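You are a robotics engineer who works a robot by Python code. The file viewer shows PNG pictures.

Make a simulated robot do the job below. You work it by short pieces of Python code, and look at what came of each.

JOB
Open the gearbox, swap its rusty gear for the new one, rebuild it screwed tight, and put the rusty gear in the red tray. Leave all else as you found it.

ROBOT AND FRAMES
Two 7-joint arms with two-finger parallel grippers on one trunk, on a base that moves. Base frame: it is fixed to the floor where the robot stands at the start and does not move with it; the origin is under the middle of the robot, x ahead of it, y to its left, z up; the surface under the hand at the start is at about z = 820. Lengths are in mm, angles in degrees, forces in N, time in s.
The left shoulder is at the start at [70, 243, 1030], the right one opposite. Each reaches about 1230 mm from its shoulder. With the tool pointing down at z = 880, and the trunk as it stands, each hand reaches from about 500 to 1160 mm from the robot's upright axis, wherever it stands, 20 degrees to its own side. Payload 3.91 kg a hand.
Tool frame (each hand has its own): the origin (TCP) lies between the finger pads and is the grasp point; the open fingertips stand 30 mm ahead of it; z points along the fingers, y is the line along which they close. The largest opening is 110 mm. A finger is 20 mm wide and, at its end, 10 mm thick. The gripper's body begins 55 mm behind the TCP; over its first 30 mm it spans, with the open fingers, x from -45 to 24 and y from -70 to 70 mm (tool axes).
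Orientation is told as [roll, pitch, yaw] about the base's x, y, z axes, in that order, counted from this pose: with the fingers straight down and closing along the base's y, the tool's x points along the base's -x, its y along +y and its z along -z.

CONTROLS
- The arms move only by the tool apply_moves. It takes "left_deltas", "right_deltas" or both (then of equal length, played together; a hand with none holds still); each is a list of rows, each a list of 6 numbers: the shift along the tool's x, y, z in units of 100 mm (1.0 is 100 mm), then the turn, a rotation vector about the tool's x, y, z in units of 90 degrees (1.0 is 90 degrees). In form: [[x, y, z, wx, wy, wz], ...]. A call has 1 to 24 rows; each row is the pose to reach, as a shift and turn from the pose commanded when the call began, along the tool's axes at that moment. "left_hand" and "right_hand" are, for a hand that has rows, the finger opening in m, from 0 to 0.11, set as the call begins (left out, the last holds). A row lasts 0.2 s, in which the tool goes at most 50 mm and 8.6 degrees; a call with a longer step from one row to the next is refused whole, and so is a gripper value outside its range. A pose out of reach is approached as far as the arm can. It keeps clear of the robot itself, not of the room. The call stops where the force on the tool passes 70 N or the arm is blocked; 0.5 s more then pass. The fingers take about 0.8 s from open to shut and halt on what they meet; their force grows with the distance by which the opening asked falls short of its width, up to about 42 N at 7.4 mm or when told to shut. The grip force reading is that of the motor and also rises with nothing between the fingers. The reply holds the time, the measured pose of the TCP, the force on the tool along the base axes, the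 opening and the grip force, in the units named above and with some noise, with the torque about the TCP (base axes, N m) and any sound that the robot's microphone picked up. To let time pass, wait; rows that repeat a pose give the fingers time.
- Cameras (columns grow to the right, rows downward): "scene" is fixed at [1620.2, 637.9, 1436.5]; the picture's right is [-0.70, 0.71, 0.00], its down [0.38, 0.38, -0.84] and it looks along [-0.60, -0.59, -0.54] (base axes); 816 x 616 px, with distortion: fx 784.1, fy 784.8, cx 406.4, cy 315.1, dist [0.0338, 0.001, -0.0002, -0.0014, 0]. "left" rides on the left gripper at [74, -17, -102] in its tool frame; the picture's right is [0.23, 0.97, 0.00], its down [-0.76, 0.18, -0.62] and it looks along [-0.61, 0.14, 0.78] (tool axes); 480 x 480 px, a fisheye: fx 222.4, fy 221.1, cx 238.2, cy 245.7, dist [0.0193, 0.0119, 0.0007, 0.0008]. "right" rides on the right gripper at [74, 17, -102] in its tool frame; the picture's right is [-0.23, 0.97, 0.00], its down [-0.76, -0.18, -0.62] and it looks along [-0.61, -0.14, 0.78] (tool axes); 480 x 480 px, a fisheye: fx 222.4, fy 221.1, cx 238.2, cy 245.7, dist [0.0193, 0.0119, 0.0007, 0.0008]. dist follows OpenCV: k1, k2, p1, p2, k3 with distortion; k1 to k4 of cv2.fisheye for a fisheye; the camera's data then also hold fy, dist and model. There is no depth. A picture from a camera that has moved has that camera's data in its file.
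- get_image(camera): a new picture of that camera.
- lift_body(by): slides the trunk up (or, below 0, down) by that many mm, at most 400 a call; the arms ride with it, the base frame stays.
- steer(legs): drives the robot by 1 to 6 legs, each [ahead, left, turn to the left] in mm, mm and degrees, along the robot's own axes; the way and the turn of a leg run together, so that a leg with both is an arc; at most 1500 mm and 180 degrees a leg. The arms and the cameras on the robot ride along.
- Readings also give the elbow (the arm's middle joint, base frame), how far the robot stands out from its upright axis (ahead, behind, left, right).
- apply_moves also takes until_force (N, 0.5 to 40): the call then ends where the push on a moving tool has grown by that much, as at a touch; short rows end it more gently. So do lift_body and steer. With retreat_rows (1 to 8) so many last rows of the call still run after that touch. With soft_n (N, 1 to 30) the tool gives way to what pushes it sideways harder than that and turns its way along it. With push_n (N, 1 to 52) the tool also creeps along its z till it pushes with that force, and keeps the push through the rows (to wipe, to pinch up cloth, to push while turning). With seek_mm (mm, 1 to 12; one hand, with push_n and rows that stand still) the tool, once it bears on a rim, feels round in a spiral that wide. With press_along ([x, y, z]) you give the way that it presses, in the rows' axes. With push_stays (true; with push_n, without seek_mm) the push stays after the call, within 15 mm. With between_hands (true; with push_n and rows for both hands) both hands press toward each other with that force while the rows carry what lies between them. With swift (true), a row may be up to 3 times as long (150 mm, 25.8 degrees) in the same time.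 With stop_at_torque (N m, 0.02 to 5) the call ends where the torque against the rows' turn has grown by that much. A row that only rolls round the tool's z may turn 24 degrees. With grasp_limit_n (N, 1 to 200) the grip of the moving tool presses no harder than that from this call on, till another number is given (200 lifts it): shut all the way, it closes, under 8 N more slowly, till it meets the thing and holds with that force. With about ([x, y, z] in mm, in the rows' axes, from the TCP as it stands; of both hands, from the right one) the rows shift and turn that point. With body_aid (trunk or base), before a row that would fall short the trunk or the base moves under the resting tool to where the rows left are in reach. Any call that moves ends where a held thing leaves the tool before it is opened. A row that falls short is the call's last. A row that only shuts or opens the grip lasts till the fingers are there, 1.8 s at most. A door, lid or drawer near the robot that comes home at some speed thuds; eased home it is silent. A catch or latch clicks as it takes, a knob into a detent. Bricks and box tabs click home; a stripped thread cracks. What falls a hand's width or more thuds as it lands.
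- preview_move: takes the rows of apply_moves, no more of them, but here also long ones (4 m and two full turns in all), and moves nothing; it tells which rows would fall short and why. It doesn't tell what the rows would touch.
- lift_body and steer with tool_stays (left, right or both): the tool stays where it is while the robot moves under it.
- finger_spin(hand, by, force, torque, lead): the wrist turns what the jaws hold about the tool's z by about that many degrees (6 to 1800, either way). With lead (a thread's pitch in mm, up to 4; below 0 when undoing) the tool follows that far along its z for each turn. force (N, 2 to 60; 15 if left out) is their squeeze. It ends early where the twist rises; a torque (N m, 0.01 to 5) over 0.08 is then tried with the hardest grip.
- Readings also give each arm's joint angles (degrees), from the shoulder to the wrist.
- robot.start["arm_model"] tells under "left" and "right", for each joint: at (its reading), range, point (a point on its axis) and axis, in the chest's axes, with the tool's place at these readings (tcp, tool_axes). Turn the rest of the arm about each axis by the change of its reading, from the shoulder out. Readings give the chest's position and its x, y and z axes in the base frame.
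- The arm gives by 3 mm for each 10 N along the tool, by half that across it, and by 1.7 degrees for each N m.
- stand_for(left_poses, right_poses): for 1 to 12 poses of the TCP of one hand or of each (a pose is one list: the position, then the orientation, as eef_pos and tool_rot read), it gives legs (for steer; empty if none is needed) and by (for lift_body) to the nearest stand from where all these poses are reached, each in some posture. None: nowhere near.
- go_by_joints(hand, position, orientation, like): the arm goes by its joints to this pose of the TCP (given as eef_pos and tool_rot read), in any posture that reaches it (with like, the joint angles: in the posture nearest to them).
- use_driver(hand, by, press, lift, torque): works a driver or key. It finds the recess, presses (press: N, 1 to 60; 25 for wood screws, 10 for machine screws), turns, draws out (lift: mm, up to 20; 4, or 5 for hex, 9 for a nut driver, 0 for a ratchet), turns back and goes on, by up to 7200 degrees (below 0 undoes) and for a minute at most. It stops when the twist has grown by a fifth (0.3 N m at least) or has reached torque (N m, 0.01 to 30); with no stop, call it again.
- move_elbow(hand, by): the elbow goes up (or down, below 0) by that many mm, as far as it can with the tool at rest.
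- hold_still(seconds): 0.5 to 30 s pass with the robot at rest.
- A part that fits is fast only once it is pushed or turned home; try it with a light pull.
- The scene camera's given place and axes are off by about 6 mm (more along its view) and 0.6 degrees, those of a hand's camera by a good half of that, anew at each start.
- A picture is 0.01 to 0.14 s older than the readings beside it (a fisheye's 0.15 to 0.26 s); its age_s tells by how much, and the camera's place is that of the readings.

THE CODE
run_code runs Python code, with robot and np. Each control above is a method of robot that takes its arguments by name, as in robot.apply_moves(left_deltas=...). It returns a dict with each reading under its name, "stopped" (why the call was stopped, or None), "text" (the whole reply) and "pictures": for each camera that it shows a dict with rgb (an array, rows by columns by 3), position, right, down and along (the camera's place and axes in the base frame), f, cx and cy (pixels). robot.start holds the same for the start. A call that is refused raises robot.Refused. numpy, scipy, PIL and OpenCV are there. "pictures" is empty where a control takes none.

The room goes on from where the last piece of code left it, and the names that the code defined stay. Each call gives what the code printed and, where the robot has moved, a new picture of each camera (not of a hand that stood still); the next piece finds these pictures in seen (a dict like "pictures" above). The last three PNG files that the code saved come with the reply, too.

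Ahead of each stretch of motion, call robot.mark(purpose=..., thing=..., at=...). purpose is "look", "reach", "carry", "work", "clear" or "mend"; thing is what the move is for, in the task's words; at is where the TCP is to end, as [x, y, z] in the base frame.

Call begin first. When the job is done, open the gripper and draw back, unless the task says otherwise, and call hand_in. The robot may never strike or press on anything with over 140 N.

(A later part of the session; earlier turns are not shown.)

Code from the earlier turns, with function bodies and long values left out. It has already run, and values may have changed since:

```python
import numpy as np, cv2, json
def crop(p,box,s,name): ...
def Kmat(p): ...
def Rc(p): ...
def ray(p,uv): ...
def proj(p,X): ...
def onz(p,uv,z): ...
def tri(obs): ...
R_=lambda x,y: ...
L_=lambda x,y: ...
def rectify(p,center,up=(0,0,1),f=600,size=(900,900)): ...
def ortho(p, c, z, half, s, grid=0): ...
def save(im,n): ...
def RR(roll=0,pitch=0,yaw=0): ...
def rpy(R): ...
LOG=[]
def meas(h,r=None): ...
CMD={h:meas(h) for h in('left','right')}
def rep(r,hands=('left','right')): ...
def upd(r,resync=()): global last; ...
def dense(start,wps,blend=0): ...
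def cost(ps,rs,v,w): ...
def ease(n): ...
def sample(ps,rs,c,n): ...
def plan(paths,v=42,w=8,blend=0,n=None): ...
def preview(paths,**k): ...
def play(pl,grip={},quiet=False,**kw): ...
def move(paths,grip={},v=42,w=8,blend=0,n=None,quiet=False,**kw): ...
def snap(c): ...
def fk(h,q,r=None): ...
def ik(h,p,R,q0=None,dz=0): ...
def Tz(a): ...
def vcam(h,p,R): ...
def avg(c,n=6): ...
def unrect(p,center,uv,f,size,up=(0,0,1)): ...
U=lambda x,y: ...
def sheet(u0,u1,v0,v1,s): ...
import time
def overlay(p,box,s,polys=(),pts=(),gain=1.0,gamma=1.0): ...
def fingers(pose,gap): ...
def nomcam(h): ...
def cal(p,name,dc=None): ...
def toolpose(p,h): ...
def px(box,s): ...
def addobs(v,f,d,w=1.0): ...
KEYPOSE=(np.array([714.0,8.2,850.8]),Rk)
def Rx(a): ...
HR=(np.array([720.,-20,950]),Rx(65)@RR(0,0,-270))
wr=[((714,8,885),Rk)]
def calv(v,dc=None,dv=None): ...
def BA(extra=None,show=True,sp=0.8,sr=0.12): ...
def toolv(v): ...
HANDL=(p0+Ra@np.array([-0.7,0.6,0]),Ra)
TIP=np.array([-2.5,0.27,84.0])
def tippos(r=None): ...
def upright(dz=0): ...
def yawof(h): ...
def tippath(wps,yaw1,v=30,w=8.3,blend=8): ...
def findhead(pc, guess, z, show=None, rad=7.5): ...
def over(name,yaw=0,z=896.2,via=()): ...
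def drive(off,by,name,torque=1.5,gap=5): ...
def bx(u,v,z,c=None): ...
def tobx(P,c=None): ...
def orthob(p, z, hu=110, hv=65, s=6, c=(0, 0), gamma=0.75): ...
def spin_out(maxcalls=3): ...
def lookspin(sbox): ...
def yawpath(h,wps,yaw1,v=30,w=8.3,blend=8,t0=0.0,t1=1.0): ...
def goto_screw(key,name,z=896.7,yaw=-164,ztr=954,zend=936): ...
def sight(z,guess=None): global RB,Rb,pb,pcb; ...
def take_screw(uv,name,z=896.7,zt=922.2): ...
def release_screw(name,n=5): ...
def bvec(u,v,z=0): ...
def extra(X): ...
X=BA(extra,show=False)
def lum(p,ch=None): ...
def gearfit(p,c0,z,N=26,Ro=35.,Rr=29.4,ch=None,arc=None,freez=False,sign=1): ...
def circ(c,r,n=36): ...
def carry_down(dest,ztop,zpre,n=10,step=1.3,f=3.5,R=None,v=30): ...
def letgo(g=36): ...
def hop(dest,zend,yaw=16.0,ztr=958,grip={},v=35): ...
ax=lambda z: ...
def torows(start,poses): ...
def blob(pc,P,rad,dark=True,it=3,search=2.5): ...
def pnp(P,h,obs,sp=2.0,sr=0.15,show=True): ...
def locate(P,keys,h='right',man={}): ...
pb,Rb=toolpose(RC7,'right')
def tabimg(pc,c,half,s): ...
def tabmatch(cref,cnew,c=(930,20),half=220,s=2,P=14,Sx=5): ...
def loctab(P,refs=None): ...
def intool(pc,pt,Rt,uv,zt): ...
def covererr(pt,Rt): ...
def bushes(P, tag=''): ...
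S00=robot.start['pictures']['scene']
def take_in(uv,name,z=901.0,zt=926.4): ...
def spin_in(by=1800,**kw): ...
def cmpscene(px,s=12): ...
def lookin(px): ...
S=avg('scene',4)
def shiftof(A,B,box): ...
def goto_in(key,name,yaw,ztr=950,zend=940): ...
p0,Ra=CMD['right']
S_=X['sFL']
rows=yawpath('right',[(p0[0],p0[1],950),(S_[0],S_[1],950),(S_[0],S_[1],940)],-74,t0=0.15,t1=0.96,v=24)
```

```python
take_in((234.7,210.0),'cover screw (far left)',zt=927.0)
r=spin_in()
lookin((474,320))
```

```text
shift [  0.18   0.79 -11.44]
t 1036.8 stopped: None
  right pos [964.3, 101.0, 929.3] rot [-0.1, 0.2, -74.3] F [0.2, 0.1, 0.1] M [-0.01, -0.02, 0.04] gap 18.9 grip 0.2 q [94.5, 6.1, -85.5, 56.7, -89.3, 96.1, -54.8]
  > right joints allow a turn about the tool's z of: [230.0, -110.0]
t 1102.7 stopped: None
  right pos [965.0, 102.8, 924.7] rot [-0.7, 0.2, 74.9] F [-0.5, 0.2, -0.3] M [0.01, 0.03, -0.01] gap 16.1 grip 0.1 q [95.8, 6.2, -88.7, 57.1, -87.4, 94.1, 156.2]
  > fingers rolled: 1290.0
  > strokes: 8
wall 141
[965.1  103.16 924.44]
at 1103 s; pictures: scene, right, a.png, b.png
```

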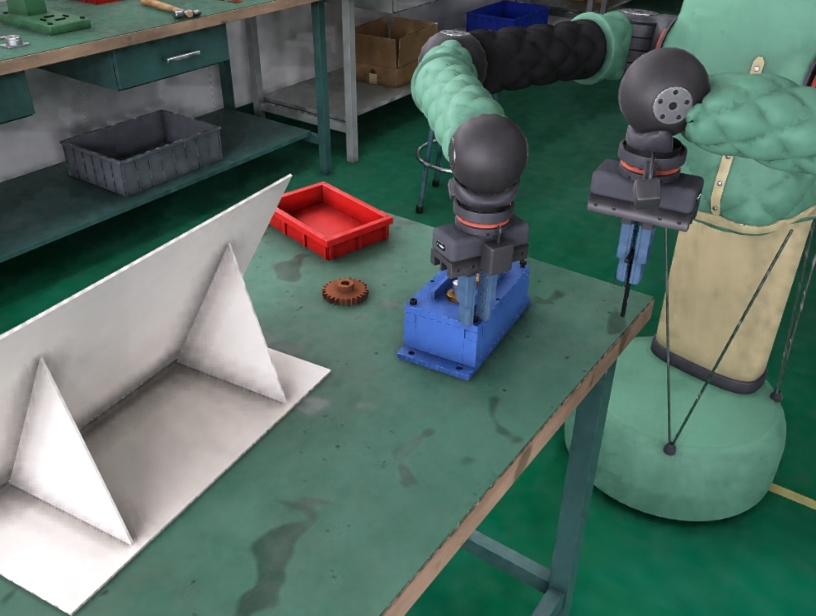

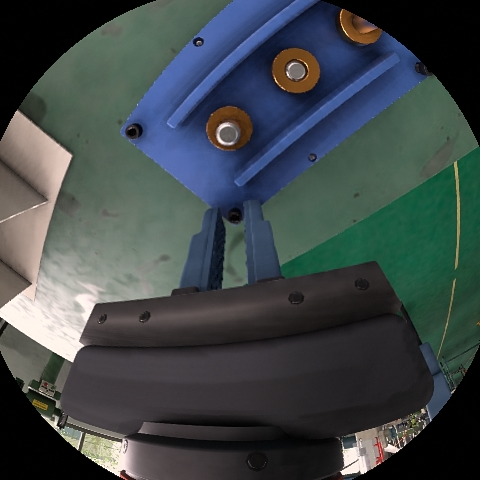

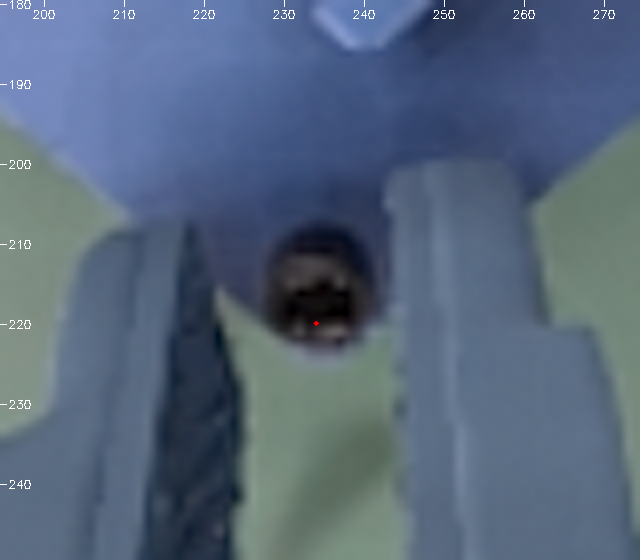

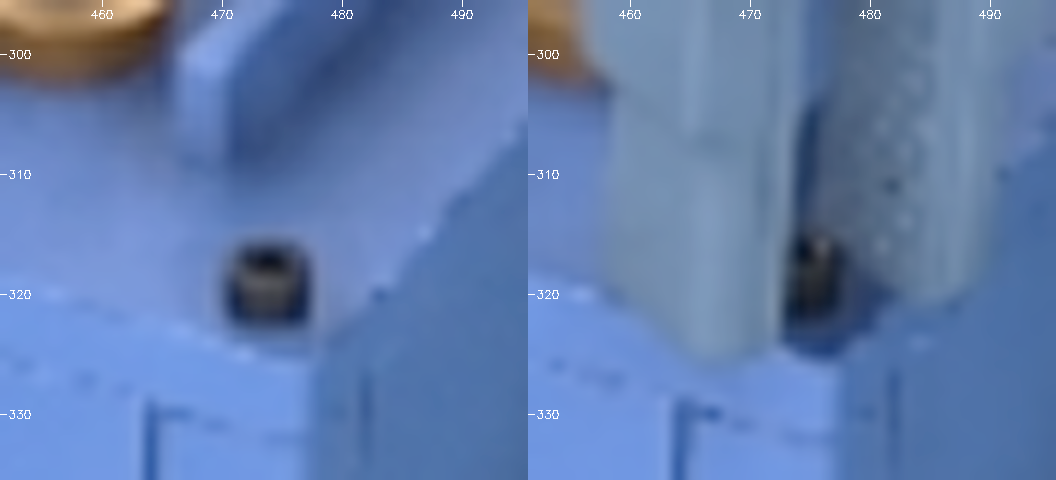

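```python
r=spin_in(540)
lookin((474,320))
```

```text
t 1137.2 stopped: None
  right pos [963.5, 102.4, 923.5] rot [-0.7, 0.0, 74.7] F [0.0, 0.5, 0.1] M [-0.04, -0.02, 0.02] gap 16.3 grip 0.1 q [95.7, 6.4, -88.7, 57.6, -87.4, 93.7, 156.6]
  > fingers rolled: 540.0
  > strokes: 4
wall 60
[963.54 103.08 924.6 ]
at 1137 s; pictures: scene, a.png, b.png
```

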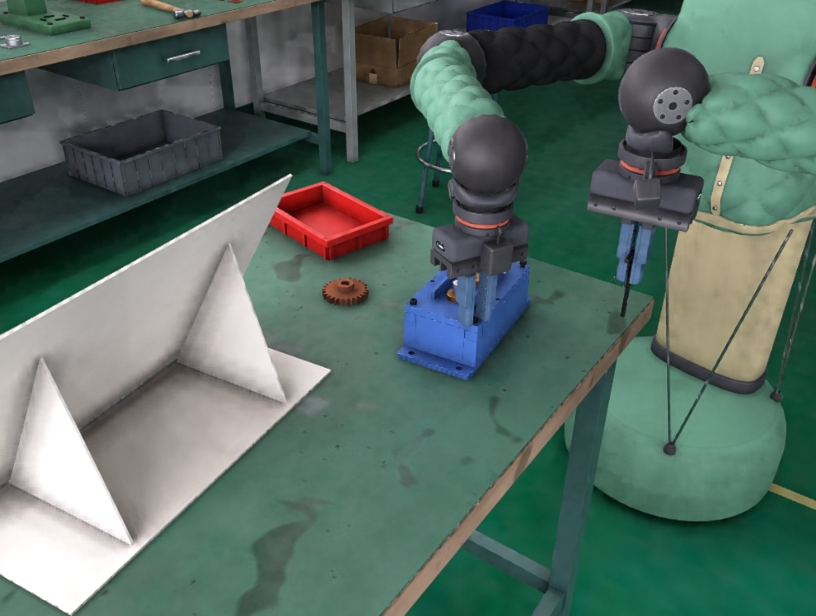

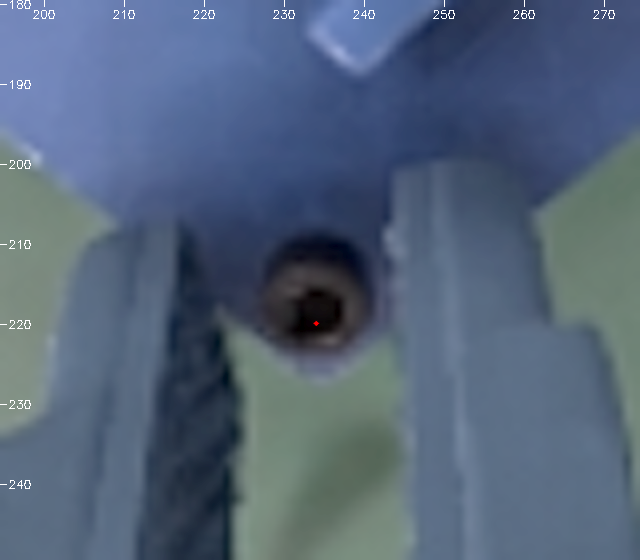

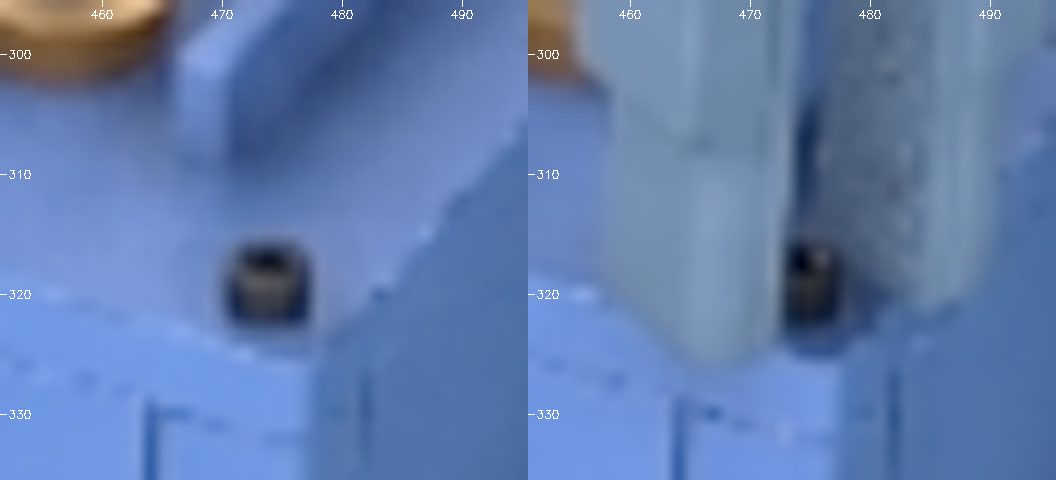

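```python
p0,Ra=CMD['right']; print(yawof('right'))
S_=X['sNL']
robot.mark(purpose='reach',thing='cover screw (near left)',at=[float(S_[0]),float(S_[1]),927.])
rows=yawpath('right',[(p0[0],p0[1],950),(S_[0],S_[1],950),(S_[0],S_[1],940)],-110,t0=0.08,t1=0.98,v=24); print(len(rows),'rows')
r=play({'right':rows},grip={'right':19})
sight(901.0)
```

```text
-285.3
25 rows
t 1143.1 stopped: None
  right pos [808.6, 54.1, 940.1] rot [0.2, 0.0, -109.9] F [-0.3, -0.1, 0.4] M [0.0, 0.01, 0.01] gap 19.1 grip 0.0 q [94.3, 20.5, -83.9, 89.7, -86.7, 97.3, -0.5]
  > right joints allow a turn about the tool's z of: [170.0, -170.0]
tool [808.5   54.85 940.36] head [807.04  55.47 901.  ] uv [231.96 209.93] off [ -1.46   0.63 -39.36]
at 1143 s; pictures: scene, right, a.png
```

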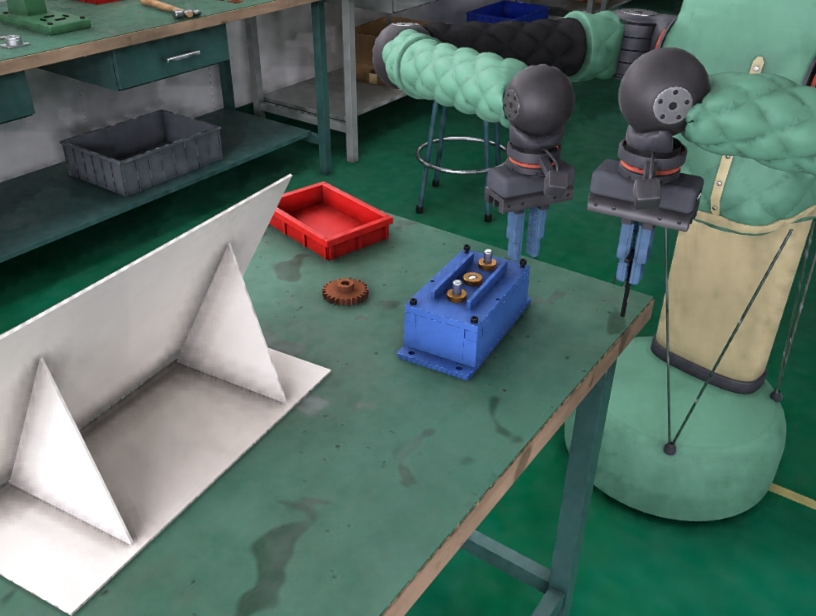

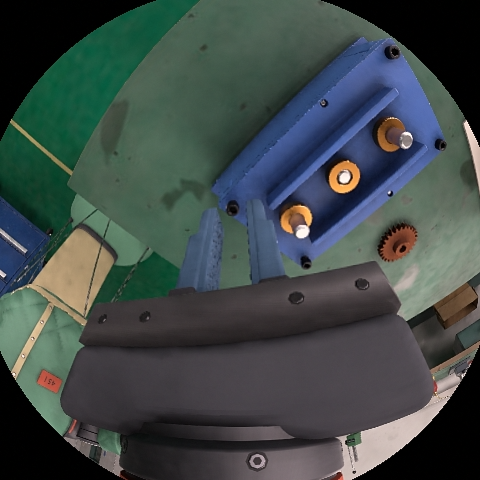

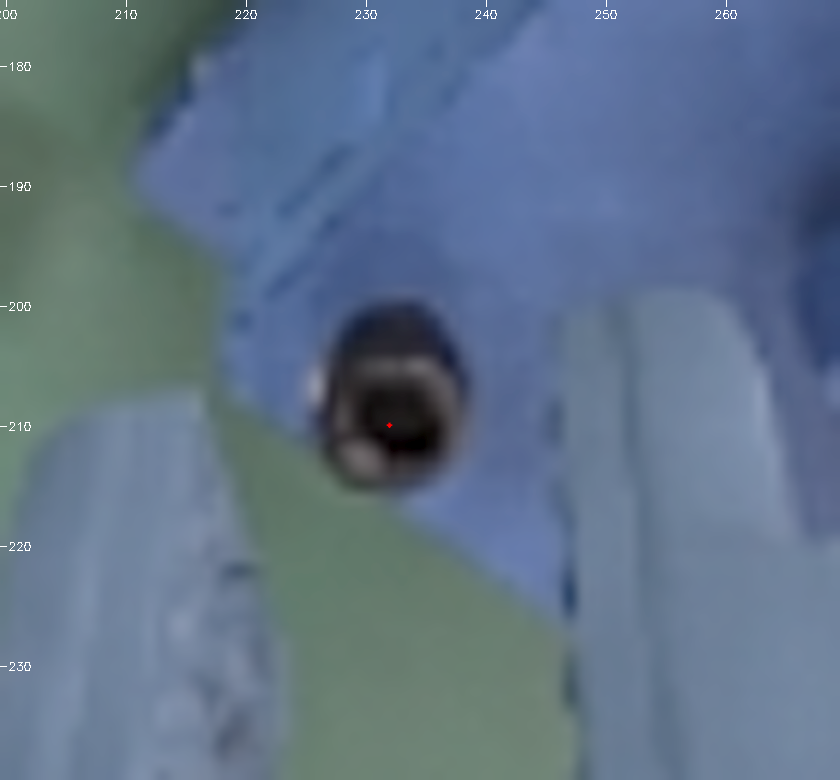

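```python
take_in((232.2,209.8),'cover screw (near left)',zt=926.8)
r=spin_in()
lookin((522,264))
```

```text
shift [ -1.25   0.62 -13.56]
t 1143.9 stopped: None
  right pos [807.1, 55.0, 926.5] rot [0.2, 0.0, -109.9] F [0.8, 0.0, -1.2] M [-0.01, 0.0, 0.0] gap 19.1 grip 0.1 q [93.6, 20.7, -84.3, 90.2, -87.4, 96.6, -0.3]
  > right joints allow a turn about the tool's z of: [170.0, -170.0]
t 1208.4 stopped: None
  right pos [806.9, 54.6, 923.2] rot [-0.1, 0.4, 98.9] F [0.3, -0.3, 0.6] M [0.0, -0.01, 0.0] gap 16.8 grip 0.0 q [89.3, 20.0, -78.9, 90.2, -91.5, 100.8, 151.0]
  > fingers rolled: 1230.0
  > strokes: 8
wall 115
[805.85  56.79 923.18]
at 1208 s; pictures: scene, right, a.png, b.png
```

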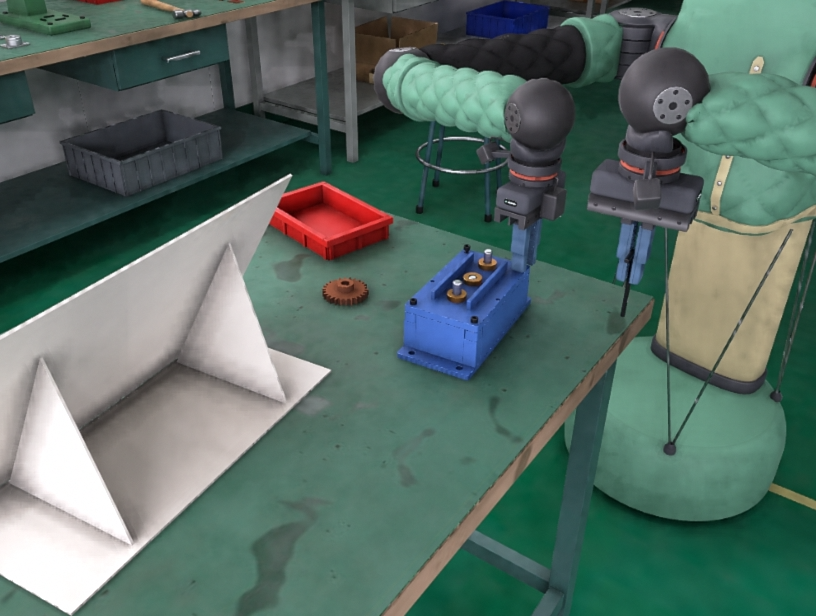

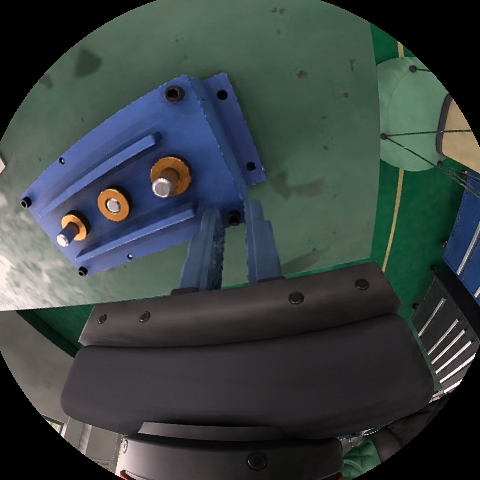

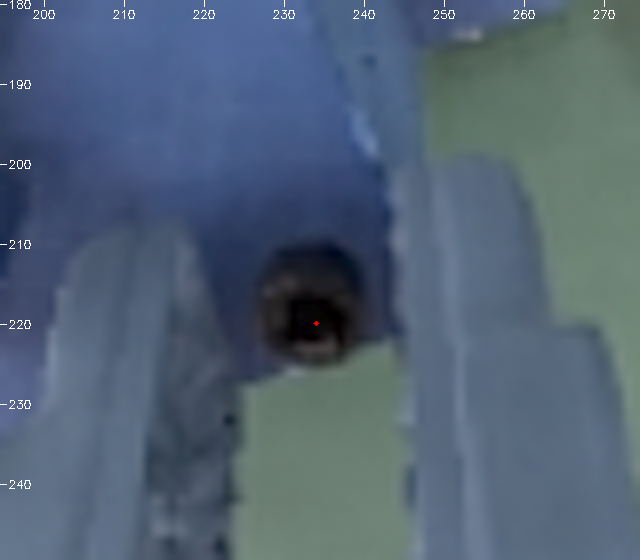

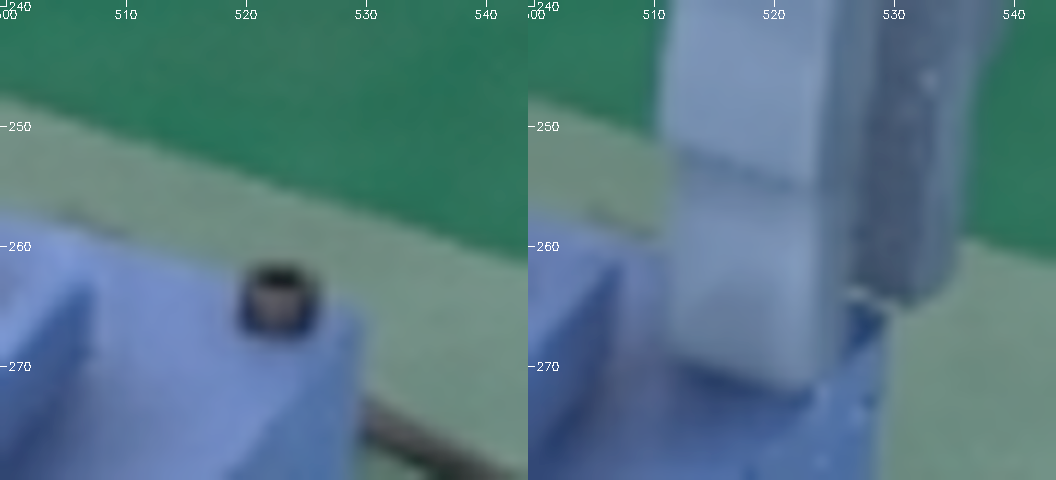

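```python
r=spin_in(540)
lookin((522,264))
```

```text
t 1243.5 stopped: None
  right pos [806.4, 54.6, 923.0] rot [-0.1, 0.3, 98.2] F [0.1, -0.3, 0.2] M [-0.02, 0.01, -0.03] gap 16.7 grip 0.0 q [88.7, 19.9, -78.1, 90.3, -92.0, 101.4, 151.8]
  > fingers rolled: 540.0
  > strokes: 4
wall 71
[806.14  56.59 921.84]
at 1244 s; pictures: scene, a.png, b.png
```

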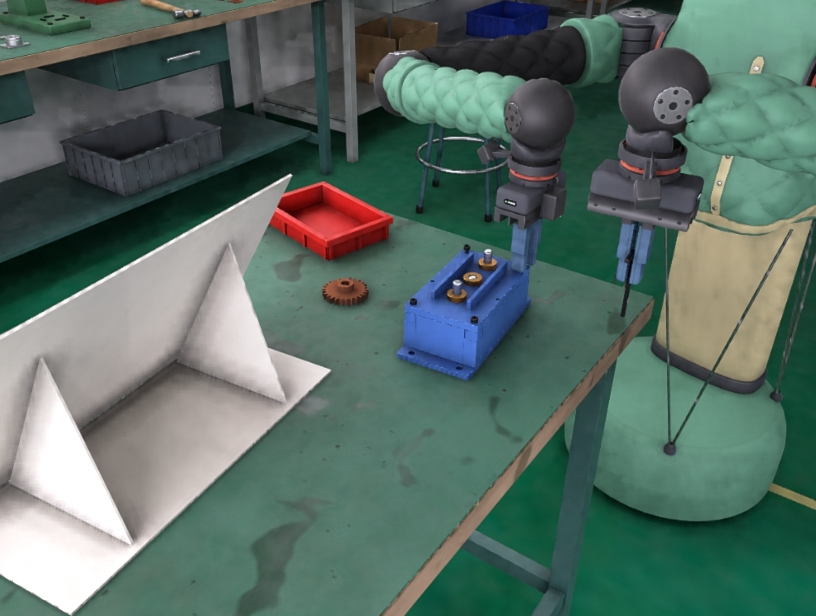

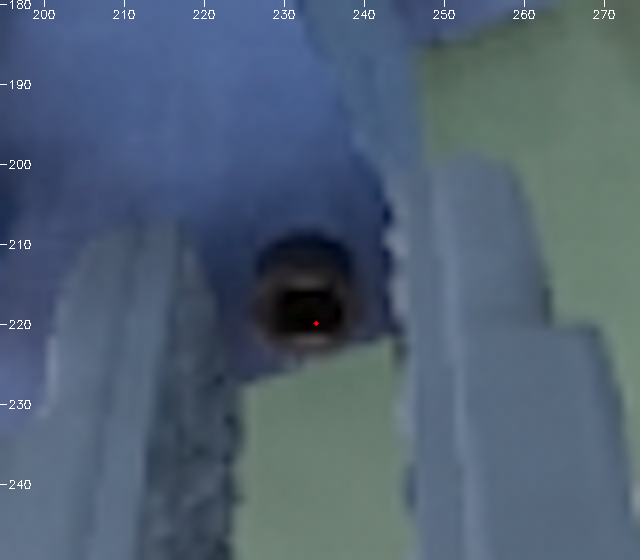

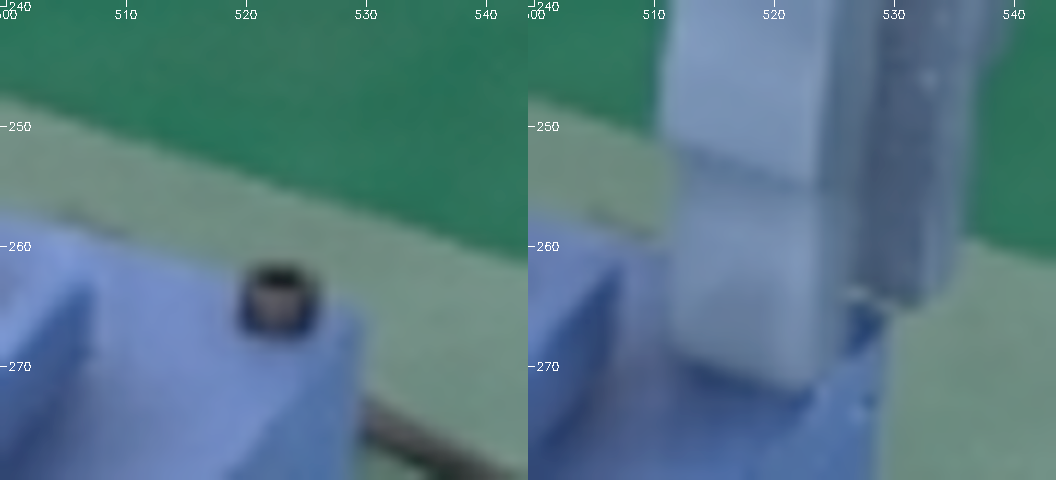

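```python
p0,Ra=CMD['right']; print(yawof('right'))
S_=X['sNR']
robot.mark(purpose='reach',thing='cover screw (near right)',at=[float(S_[0]),float(S_[1]),927.])
rows=yawpath('right',[(p0[0],p0[1],951),(S_[0],S_[1],951),(S_[0],S_[1],940)],-100,t0=0.10,t1=0.98,v=24); print(len(rows),'rows')
r=play({'right':rows},grip={'right':20})
sight(901.0)
save(cmpscene((522,264)),'b.png')
```

```text
-261.79999999999995
24 rows
t 1248.6 stopped: None
  right pos [831.8, -28.3, 939.6] rot [-0.2, 0.0, -100.0] F [-0.8, -0.8, -0.7] M [0.0, -0.01, 0.0] gap 19.6 grip 0.0 q [91.1, 26.5, -79.2, 90.2, -89.4, 101.0, -16.3]
  > right joints allow a turn about the tool's z of: [190.0, -150.0]
tool [831.77 -26.35 939.65] head [831.52 -26.67 901.  ] uv [234.22 210.53] off [ -0.26  -0.32 -38.65]
at 1249 s; pictures: scene, right, a.png, b.png
```

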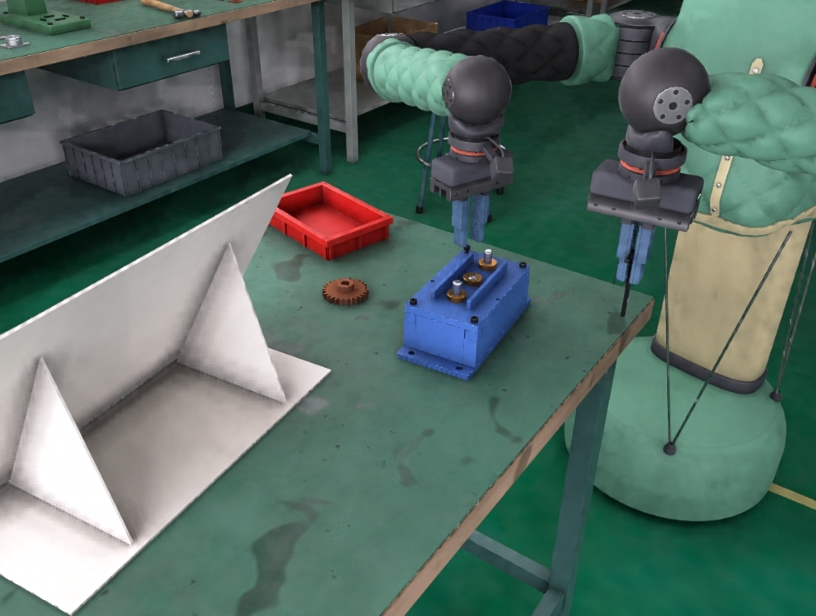

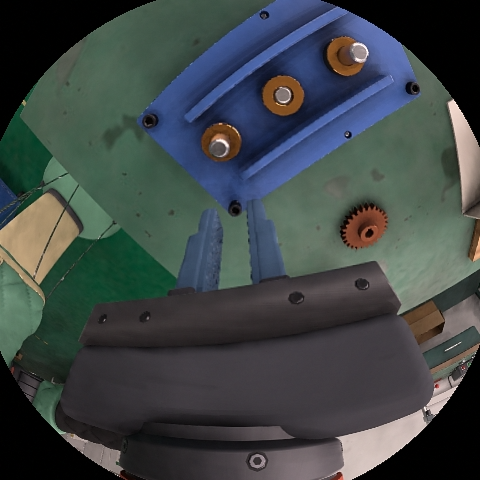

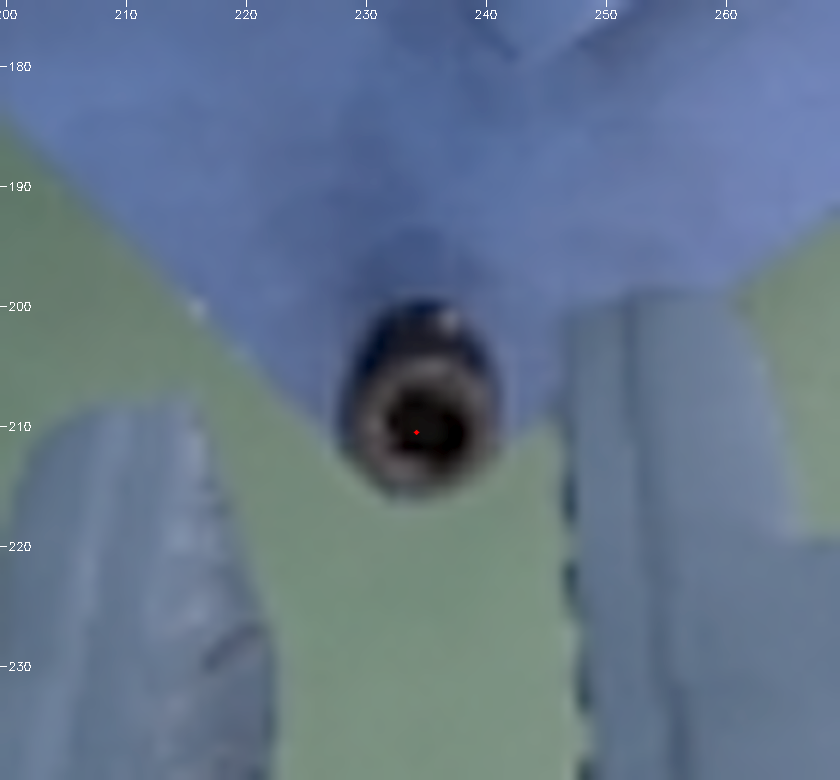

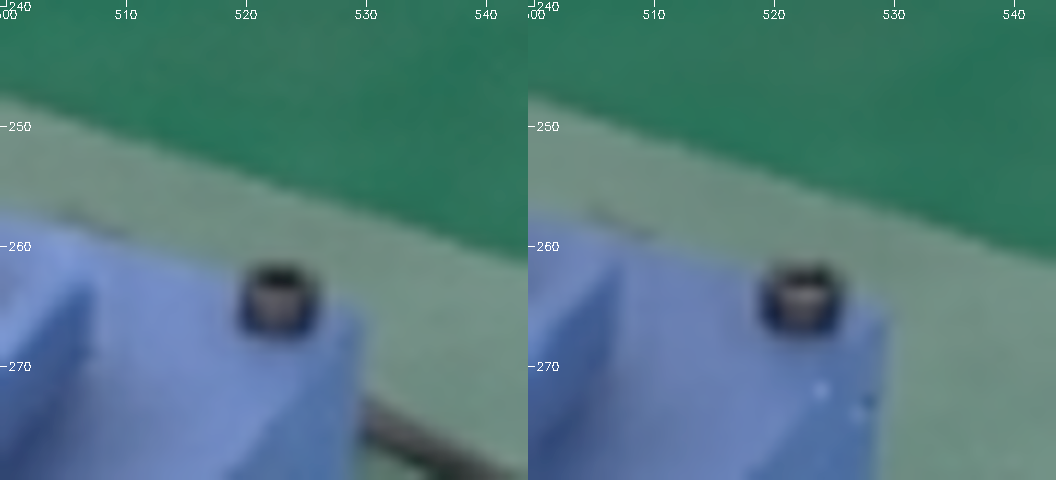

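```python
take_in((234.6,210.2),'cover screw (near right)',zt=926.8)
r=spin_in()
lookin((467,250))
```

```text
shift [  0.11  -0.18 -12.85]
t 1249.4 stopped: None
  right pos [830.5, -28.0, 927.4] rot [-0.2, 0.0, -100.1] F [0.5, 0.9, -0.1] M [-0.02, -0.01, -0.03] gap 19.6 grip 0.0 q [90.4, 26.8, -79.5, 90.6, -90.0, 100.3, -16.1]
  > right joints allow a turn about the tool's z of: [190.0, -150.0]
t 1315.0 stopped: None
  right pos [830.0, -28.1, 923.8] rot [0.1, 0.4, 89.2] F [0.3, 0.6, 0.1] M [0.0, -0.01, -0.03] gap 15.6 grip 0.1 q [85.9, 25.8, -73.5, 90.6, -94.3, 104.7, 154.4]
  > fingers rolled: 1250.0
  > strokes: 8
wall 127
[829.37 -28.2  924.26]
at 1315 s; pictures: scene, right, a.png, b.png
```

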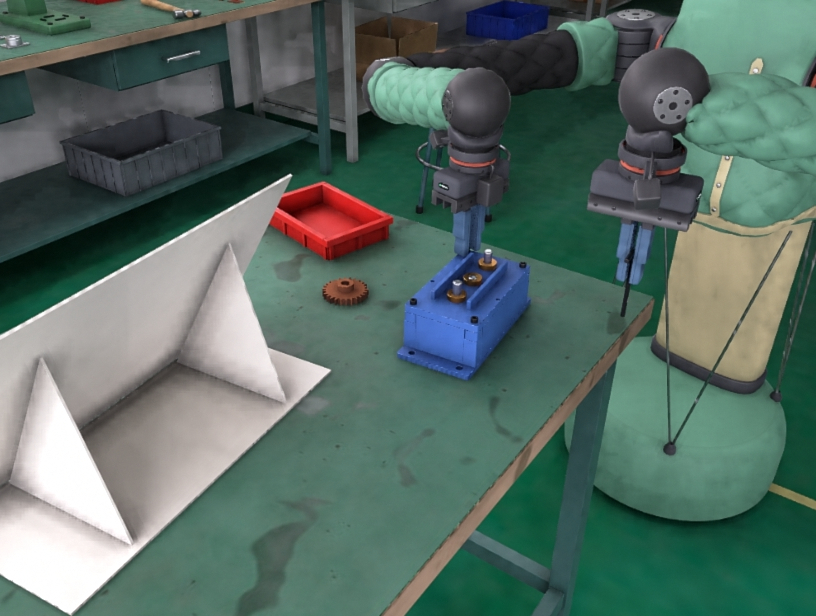

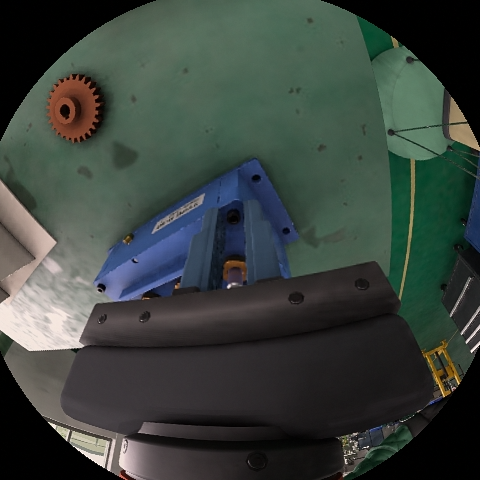

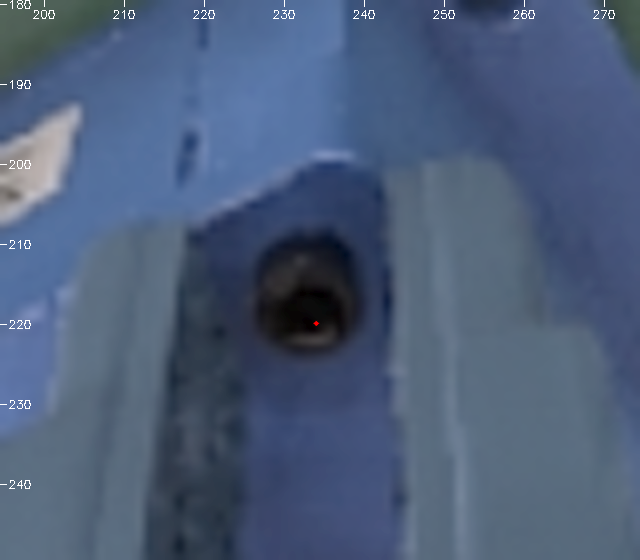

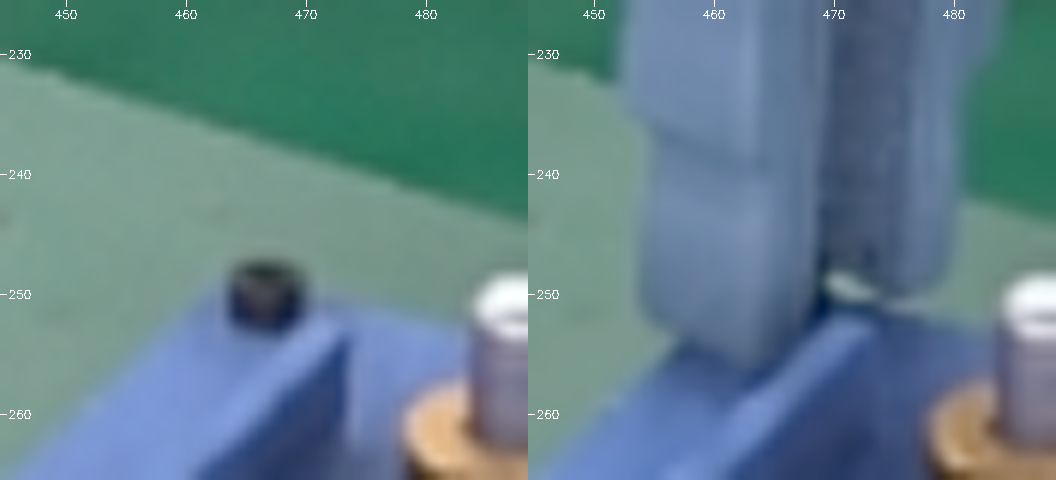

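```python
r=spin_in(540)
lookin((467,250))
for i,r in enumerate(LOG[:35]):
    extra=[l for l in r['text'].split('\n') if not any(l.startswith(k) for k in('time_s','left_','right_','trunk','robot x','stands','chest','left joints','right joints'))]
    print(i,r['time_s'],'L',r.get('left_eef_pos'),r.get('left_tool_rot'),r.get('left_joint angles',[0]*7)[6],r.get('left_finger_gap'),'R',r.get('right_eef_pos'),r.get('right_tool_rot'),r.get('right_joint angles',[0]*7)[6],r.get('right_finger_gap'),extra)
print(HR,HANDL,KEYPOSE,wr)
```

```text
t 1348.9 stopped: None
  right pos [831.2, -29.3, 921.7] rot [0.1, -0.1, 88.7] F [0.0, -0.7, 0.2] M [0.04, 0.0, -0.02] gap 15.4 grip 0.1 q [85.6, 25.9, -73.1, 90.7, -94.3, 104.6, 154.9]
  > fingers rolled: 540.0
  > strokes: 4
wall 63
[829.65 -28.89 922.22]
0 3.3 L [700.9, 285.9, 1062.6] [0.0, 0.0, 0.0] -121.1 110.1 R [1128.6, -400.4, 1012.4] [60.3, -19.5, -33.3] -156.8 110.0 []
1 7.8 L [699.0, 287.2, 1063.3] [0.0, 0.0, 0.0] -121.1 110.1 R [711.8, 6.8, 893.4] [0.3, -0.1, -92.2] -10.1 33.9 []
2 8.3 L [698.9, 287.3, 1063.3] [-0.1, 0.0, 0.0] -121.1 110.1 R [711.7, 6.9, 893.6] [0.3, -0.1, -92.2] -10.1 33.9 []
3 8.8 L [698.9, 287.3, 1063.4] [-0.1, 0.0, 0.0] -121.1 110.1 R [711.8, 6.8, 893.6] [0.3, -0.1, -92.2] -10.1 33.9 []
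4 9.3 L [698.9, 287.3, 1063.4] [-0.1, 0.0, 0.0] -121.1 110.1 R [711.7, 6.8, 893.6] [0.3, -0.1, -92.2] -10.1 33.9 []
5 9.8 L [698.9, 287.3, 1063.4] [-0.1, 0.0, 0.0] -121.1 110.1 R [711.7, 6.8, 893.6] [0.3, -0.1, -92.2] -10.1 33.9 []
6 10.7 L [698.9, 287.3, 1063.3] [-0.1, 0.0, 0.0] -121.0 110.1 R [714.1, 7.7, 856.4] [0.1, -0.3, -94.5] -7.8 19.8 []
7 13.5 L [698.9, 287.3, 1063.3] [-0.1, 0.0, 0.0] -121.1 110.1 R [715.5, 8.2, 850.4] [0.1, -0.3, -94.4] -8.1 19.9 ["stopped in row 11 (right hand): the force on the tool changed by as much as was asked; the commanded pose now lies on the row's line, as far along as the tool got"]
8 14.9 L [698.8, 287.3, 1063.4] [-0.1, 0.0, 0.0] -121.1 110.1 R [712.7, 8.2, 850.0] [0.0, 0.1, -94.4] -8.0 4.2 []
9 15.8 L [698.9, 287.3, 1063.4] [-0.1, 0.0, 0.0] -121.1 110.1 R [713.2, 8.8, 884.8] [0.0, 0.3, -94.4] -8.0 4.2 []
10 21.6 L [718.0, 65.8, 1054.8] [-21.3, 11.8, 26.7] -80.9 35.9 R [718.7, -20.6, 948.4] [-5.1, -63.7, 96.0] 136.9 4.2 []
11 22.2 L [718.0, 57.4, 1057.0] [-21.9, 12.2, 27.8] -79.5 35.9 R [719.2, -19.8, 949.9] [-0.3, -65.2, 90.3] 138.6 4.2 []
12 24.0 L [717.0, 29.5, 992.4] [-25.0, -0.1, -0.2] -108.3 21.6 R [719.0, -19.8, 950.0] [-0.3, -65.2, 90.3] 138.5 4.2 []
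13 25.4 L [716.6, 29.3, 991.5] [-24.9, 0.0, -0.3] -108.4 4.2 R [719.3, -19.9, 950.0] [-0.3, -65.2, 90.3] 138.6 4.2 []
14 26.4 L [716.7, 29.3, 991.7] [-25.0, 0.0, -0.2] -108.4 4.2 R [717.8, -20.3, 949.5] [-0.2, -65.2, 90.2] 138.6 30.2 []
15 31.0 L [829.6, -29.5, 1007.3] [0.1, 0.0, 0.0] -114.1 4.2 R [879.4, -234.9, 983.6] [-0.4, 0.0, -164.0] 30.6 30.2 []
16 32.0 L [829.9, -28.6, 987.1] [0.0, 0.0, 0.0] -114.0 4.2 R [879.7, -235.0, 983.9] [-0.4, 0.0, -164.0] 30.5 30.2 []
17 57.2 L [830.9, -28.7, 979.7] [-0.4, 1.7, -118.8] 126.6 4.2 R [878.7, -235.9, 984.7] [-0.4, 0.0, -164.0] 30.6 30.2 ['turned: -179.0']
18 57.8 L [831.9, -25.7, 978.9] [0.1, -0.3, -118.8] 126.3 4.2 R [878.7, -235.4, 984.7] [-0.4, 0.0, -164.0] 30.6 30.2 []
19 108.3 L [829.8, -29.6, 986.2] [-0.3, 1.9, -111.6] 134.4 4.2 R [878.6, -235.7, 984.8] [-0.4, 0.0, -164.0] 30.6 30.2 ['turned: -101.0']
20 113.5 L [812.3, 31.1, 1004.1] [0.2, -0.1, 58.2] -56.6 4.2 R [878.7, -235.6, 984.5] [-0.4, 0.0, -164.0] 30.5 30.2 []
21 115.5 L [806.4, 56.6, 1007.5] [0.0, -0.2, 0.2] -115.1 4.2 R [878.3, -235.9, 984.5] [-0.4, 0.0, -164.0] 30.5 30.2 []
22 116.3 L [803.0, 56.3, 986.8] [0.1, -0.2, 0.3] -114.6 4.2 R [878.6, -235.5, 984.7] [-0.4, 0.0, -164.0] 30.5 30.2 []
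23 139.4 L [806.2, 55.0, 978.4] [-0.7, 2.0, -169.4] 75.7 4.2 R [878.7, -235.8, 984.7] [-0.4, 0.0, -164.0] 30.5 30.2 ['turned: -149.0']
24 144.6 L [958.7, 98.2, 1006.7] [0.2, 0.2, 2.9] -131.6 4.2 R [878.8, -235.8, 984.4] [-0.4, 0.0, -164.0] 30.6 30.2 []
25 145.2 L [960.9, 98.4, 1006.6] [0.0, 0.1, -0.1] -134.9 4.2 R [878.7, -235.7, 984.6] [-0.4, 0.0, -164.0] 30.6 30.2 []
26 146.0 L [964.0, 101.0, 986.8] [0.1, 0.1, 0.0] -135.1 4.2 R [878.9, -235.6, 984.3] [-0.4, 0.0, -164.0] 30.6 30.2 []
27 206.7 L [966.0, 103.2, 979.5] [-0.1, 1.0, -98.1] 126.7 4.2 R [878.7, -235.9, 984.8] [-0.4, 0.0, -164.0] 30.6 30.2 ['turned: -149.0']
28 212.0 L [978.9, 37.1, 1002.6] [0.4, -0.8, 67.3] -67.5 4.2 R [878.7, -235.8, 984.5] [-0.4, 0.0, -164.0] 30.6 30.2 []
29 214.0 L [982.3, 14.8, 1005.9] [0.7, 0.1, 0.1] -134.9 4.2 R [878.7, -235.7, 984.5] [-0.4, 0.0, -164.0] 30.6 30.2 []
30 214.9 L [986.9, 15.1, 985.3] [0.6, 0.0, -0.3] -135.3 4.2 R [878.7, -235.9, 984.5] [-0.4, 0.0, -164.0] 30.6 30.2 []
31 236.9 L [990.2, 18.1, 979.5] [-0.3, 2.1, -177.2] 48.2 4.2 R [878.8, -235.7, 984.7] [-0.4, 0.0, -164.0] 30.6 30.2 ['turned: -149.0']
32 240.7 L [862.5, 247.3, 1003.8] [-0.1, -0.6, -164.4] 62.8 4.2 R [829.3, -28.6, 956.8] [-0.4, -0.1, -164.0] 47.8 18.3 []
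33 241.8 L [862.6, 247.4, 1003.7] [-0.1, -0.7, -164.4] 62.8 4.2 R [831.3, -30.5, 922.5] [-0.4, -0.1, -164.0] 47.6 18.3 []
34 242.2 L [862.7, 247.4, 1003.7] [-0.1, -0.7, -164.4] 62.8 4.2 R [830.8, -29.3, 922.7] [-0.4, -0.1, -164.0] 47.7 18.3 []
(array([720., -20., 950.]), array([[ 0.  , -1.  ,  0.  ],
       [-0.42, -0.  ,  0.91],
       [-0.91, -0.  , -0.42]])) (array([721.27,  29.7 , 991.92]), array([[-1.  ,  0.01,  0.  ],
       [ 0.01,  0.91, -0.42],
       [-0.  , -0.42, -0.91]])) (array([714. ,   8.2, 850.8]), array([[ 0.08,  1.  ,  0.  ],
       [ 1.  , -0.08,  0.  ],
       [ 0.  ,  0.  , -1.  ]])) [((714, 8, 885), array([[ 0.08,  1.  ,  0.  ],
       [ 1.  , -0.08,  0.  ],
       [ 0.  ,  0.  , -1.  ]])), (array([714.6,   5.2, 899.3]), array([[ 0.37,  0.93,  0.  ],
       [ 0.93, -0.37,  0.  ],
       [ 0.  ,  0.  , -1.  ]])), (array([715.2,   2.4, 913.6]), array([[ 0.64,  0.77,  0.  ],
       [ 0.77, -0.64,  0.  ],
       [ 0.  ,  0.  , -1.  ]])), (array([715.8,  -0.4, 927.9]), array([[ 0.84,  0.54,  0.  ],
       [ 0.54, -0.84,  0.  ],
       [ 0.  , -0.  , -1.  ]])), (array([716.4,  -3.2, 942.2]), array([[ 0.96,  0.26,  0.  ],
       [ 0.26, -0.95,  0.16],
       [ 0.04, -0.16, -0.99]])), (array([717.,  -6., 950.]), array([[ 1.  , -0.04,  0.  ],
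       [-0.04, -0.95,  0.32],
       [-0.01, -0.32, -0.95]])), (array([717.6,  -8.8, 950. ]), array([[ 0.94, -0.34,  0.  ],
       [-0.3 , -0.83,  0.47],
       [-0.16, -0.44, -0.88]])), (array([718.2, -11.6, 950. ]), array([[ 0.8 , -0.61,  0.  ],
       [-0.48, -0.63,  0.6 ],
       [-0.37, -0.48, -0.8 ]])), (array([718.8, -14.4, 950. ]), array([[ 0.58, -0.82,  0.  ],
       [-0.56, -0.4 ,  0.72],
       [-0.59, -0.42, -0.69]])), (array([719.4, -17.2, 950. ]), array([[ 0.3 , -0.95,  0.  ],
       [-0.54, -0.17,  0.83],
       [-0.79, -0.25, -0.56]])), (array([720., -20., 950.]), array([[ 0.  , -1.  ,  0.  ],
       [-0.42, -0.  ,  0.91],
       [-0.91, -0.  , -0.42]]))]
at 1349 s; pictures: scene, a.png, b.png
```

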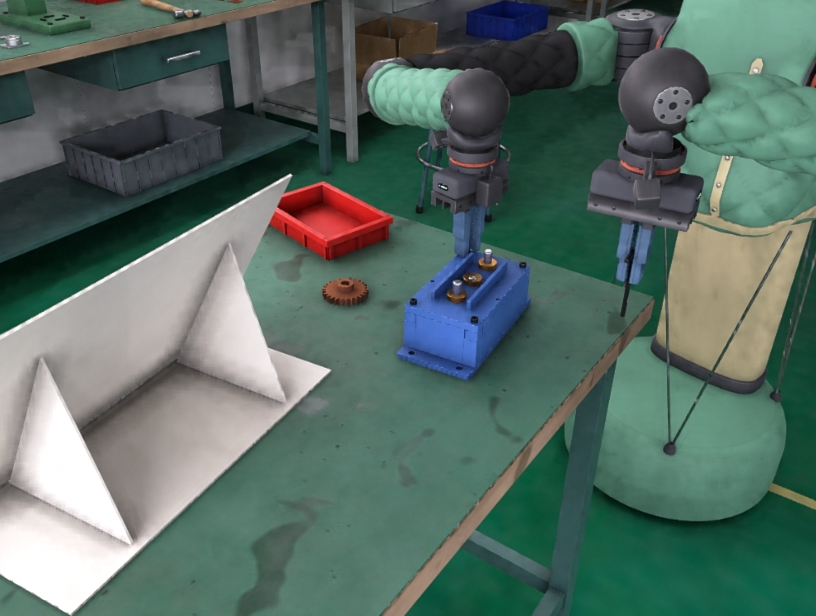

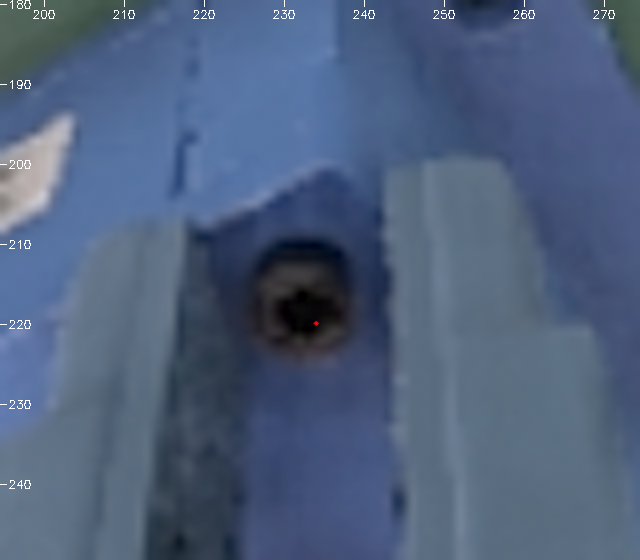

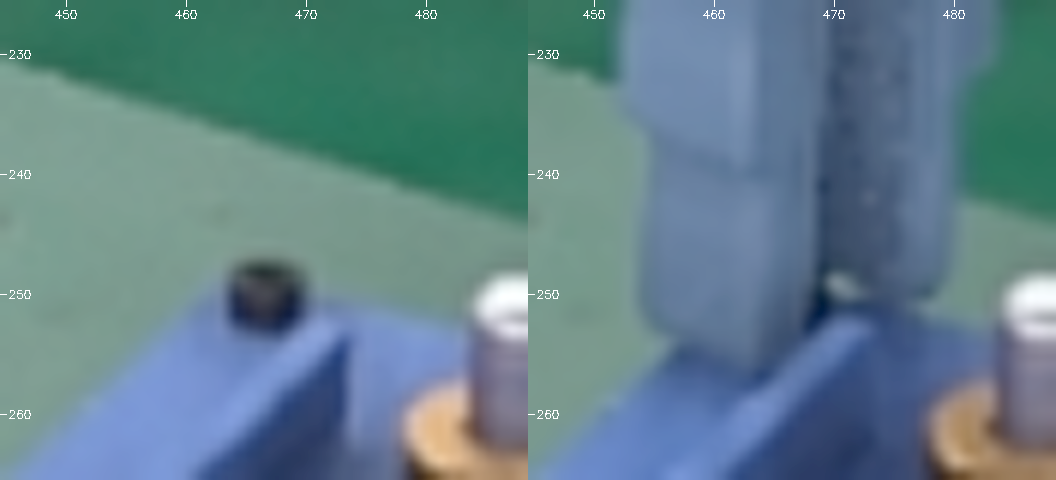

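```python
RPARK=(HR[0]-185*HR[1][:,2],HR[1]); print(RPARK[0])
p0,Ra=CMD['right']
pr=plan({'right':[(p0+[0,0,32],Ra),RPARK]},30,8,10,None)['right']
S_=X['sNL']; t0=CMD['left'][0]+CMD['left'][1]@TIP; print(t0,yawof('left'))
for v in range(30,8,-1):
    pl_=tippath([(S_[0]+8,S_[1]+30,934),(S_[0],S_[1],896.2+27)],215,v=v)
    if len(pl_)>=len(pr)+1: break
pr=pr+[pr[-1]]*(len(pl_)-len(pr)); print(len(pr),len(pl_))
print(robot.preview_move(left_deltas=torows(CMD['left'],pl_),right_deltas=torows(CMD['right'],pr))['text'])
```

```text
[ 720.   -187.67 1028.18]
[860. 245. 920.] 196.0
12 12
every row is in reach
at 1349 s; pictures: scene
```

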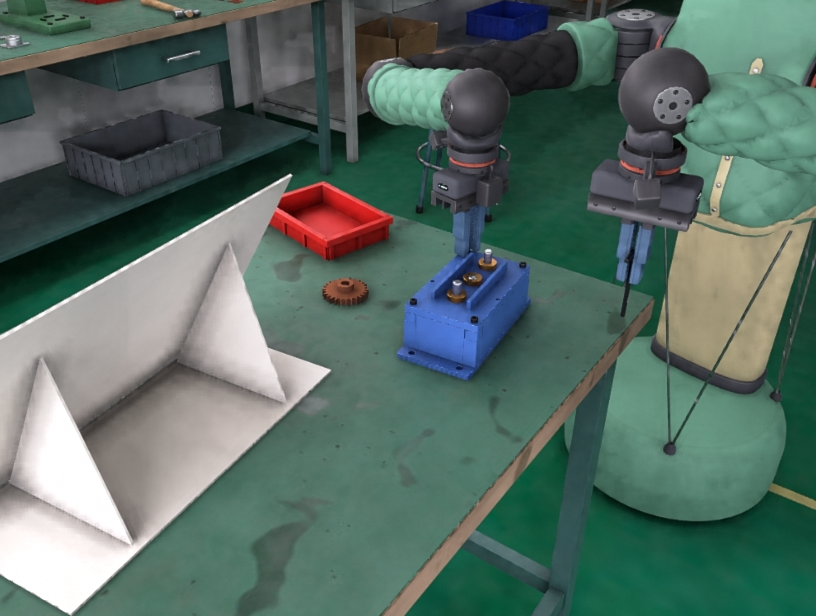

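```python
print([int(np.linalg.norm(a[0][:2]-b[0][:2])) for a,b in zip(pl_,pr)])
robot.mark(purpose='carry',thing='hex key',at=list(map(float,pl_[-1][0])))
r=play({'left':pl_,'right':pr})
def sightL(name,z=896.2):
    global LP,pcL,tL
    S_=X[name]; LP=avg('left',3); pcL=cal(LP,'left'); p,R=toolpose(LP,'left'); h=findhead(pcL,S_,z); tL=p+R@TIP
    print('head',h,'uv',proj(pcL,h),'model',S_,'tip',tL,'offset',h-tL)
    uv=proj(pcL,h).round().astype(int)
    save(overlay(pcL,(uv[0]-30,uv[1]-20,uv[0]+30,uv[1]+35),14,pts=[h,tL],gamma=0.7),'a.png')
    return h-tL
off=sightL('sNL')
save(np.hstack([overlay(S00,(395,235,535,385),5,gamma=0.8),overlay(avg('scene',5),(395,235,535,385),5,gamma=0.8)]),'b.png')
```

```text
[267, 258, 260, 262, 263, 266, 268, 271, 273, 272, 267, 260]
t 1352.4 stopped: None
  left pos [807.2, 60.2, 1007.2] rot [-0.4, -0.7, -145.5] F [0.0, 0.6, 0.6] M [0.0, 0.04, 0.01] gap 4.2 grip 42.0 q [99.7, 30.6, -83.9, 92.9, -80.7, 100.4, 98.3]
  right pos [721.3, -187.3, 1030.1] rot [0.2, -64.7, 89.8] F [0.1, 0.4, 0.4] M [0.01, -0.02, 0.0] gap 15.4 grip 0.1 q [65.7, 55.4, -47.6, 110.2, -54.5, 64.3, 137.9]
  > left joints allow a turn about the tool's z of: [270.0, -70.0]
  > right joints allow a turn about the tool's z of: [40.0, -320.0]
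head [806.69  57.26 896.2 ] uv [243.53 170.16] model [806.78  55.59 896.24] tip [804.91  59.19 923.41] offset [  1.78  -1.93 -27.21]
at 1352 s; pictures: scene, right, left, a.png, b.png
```

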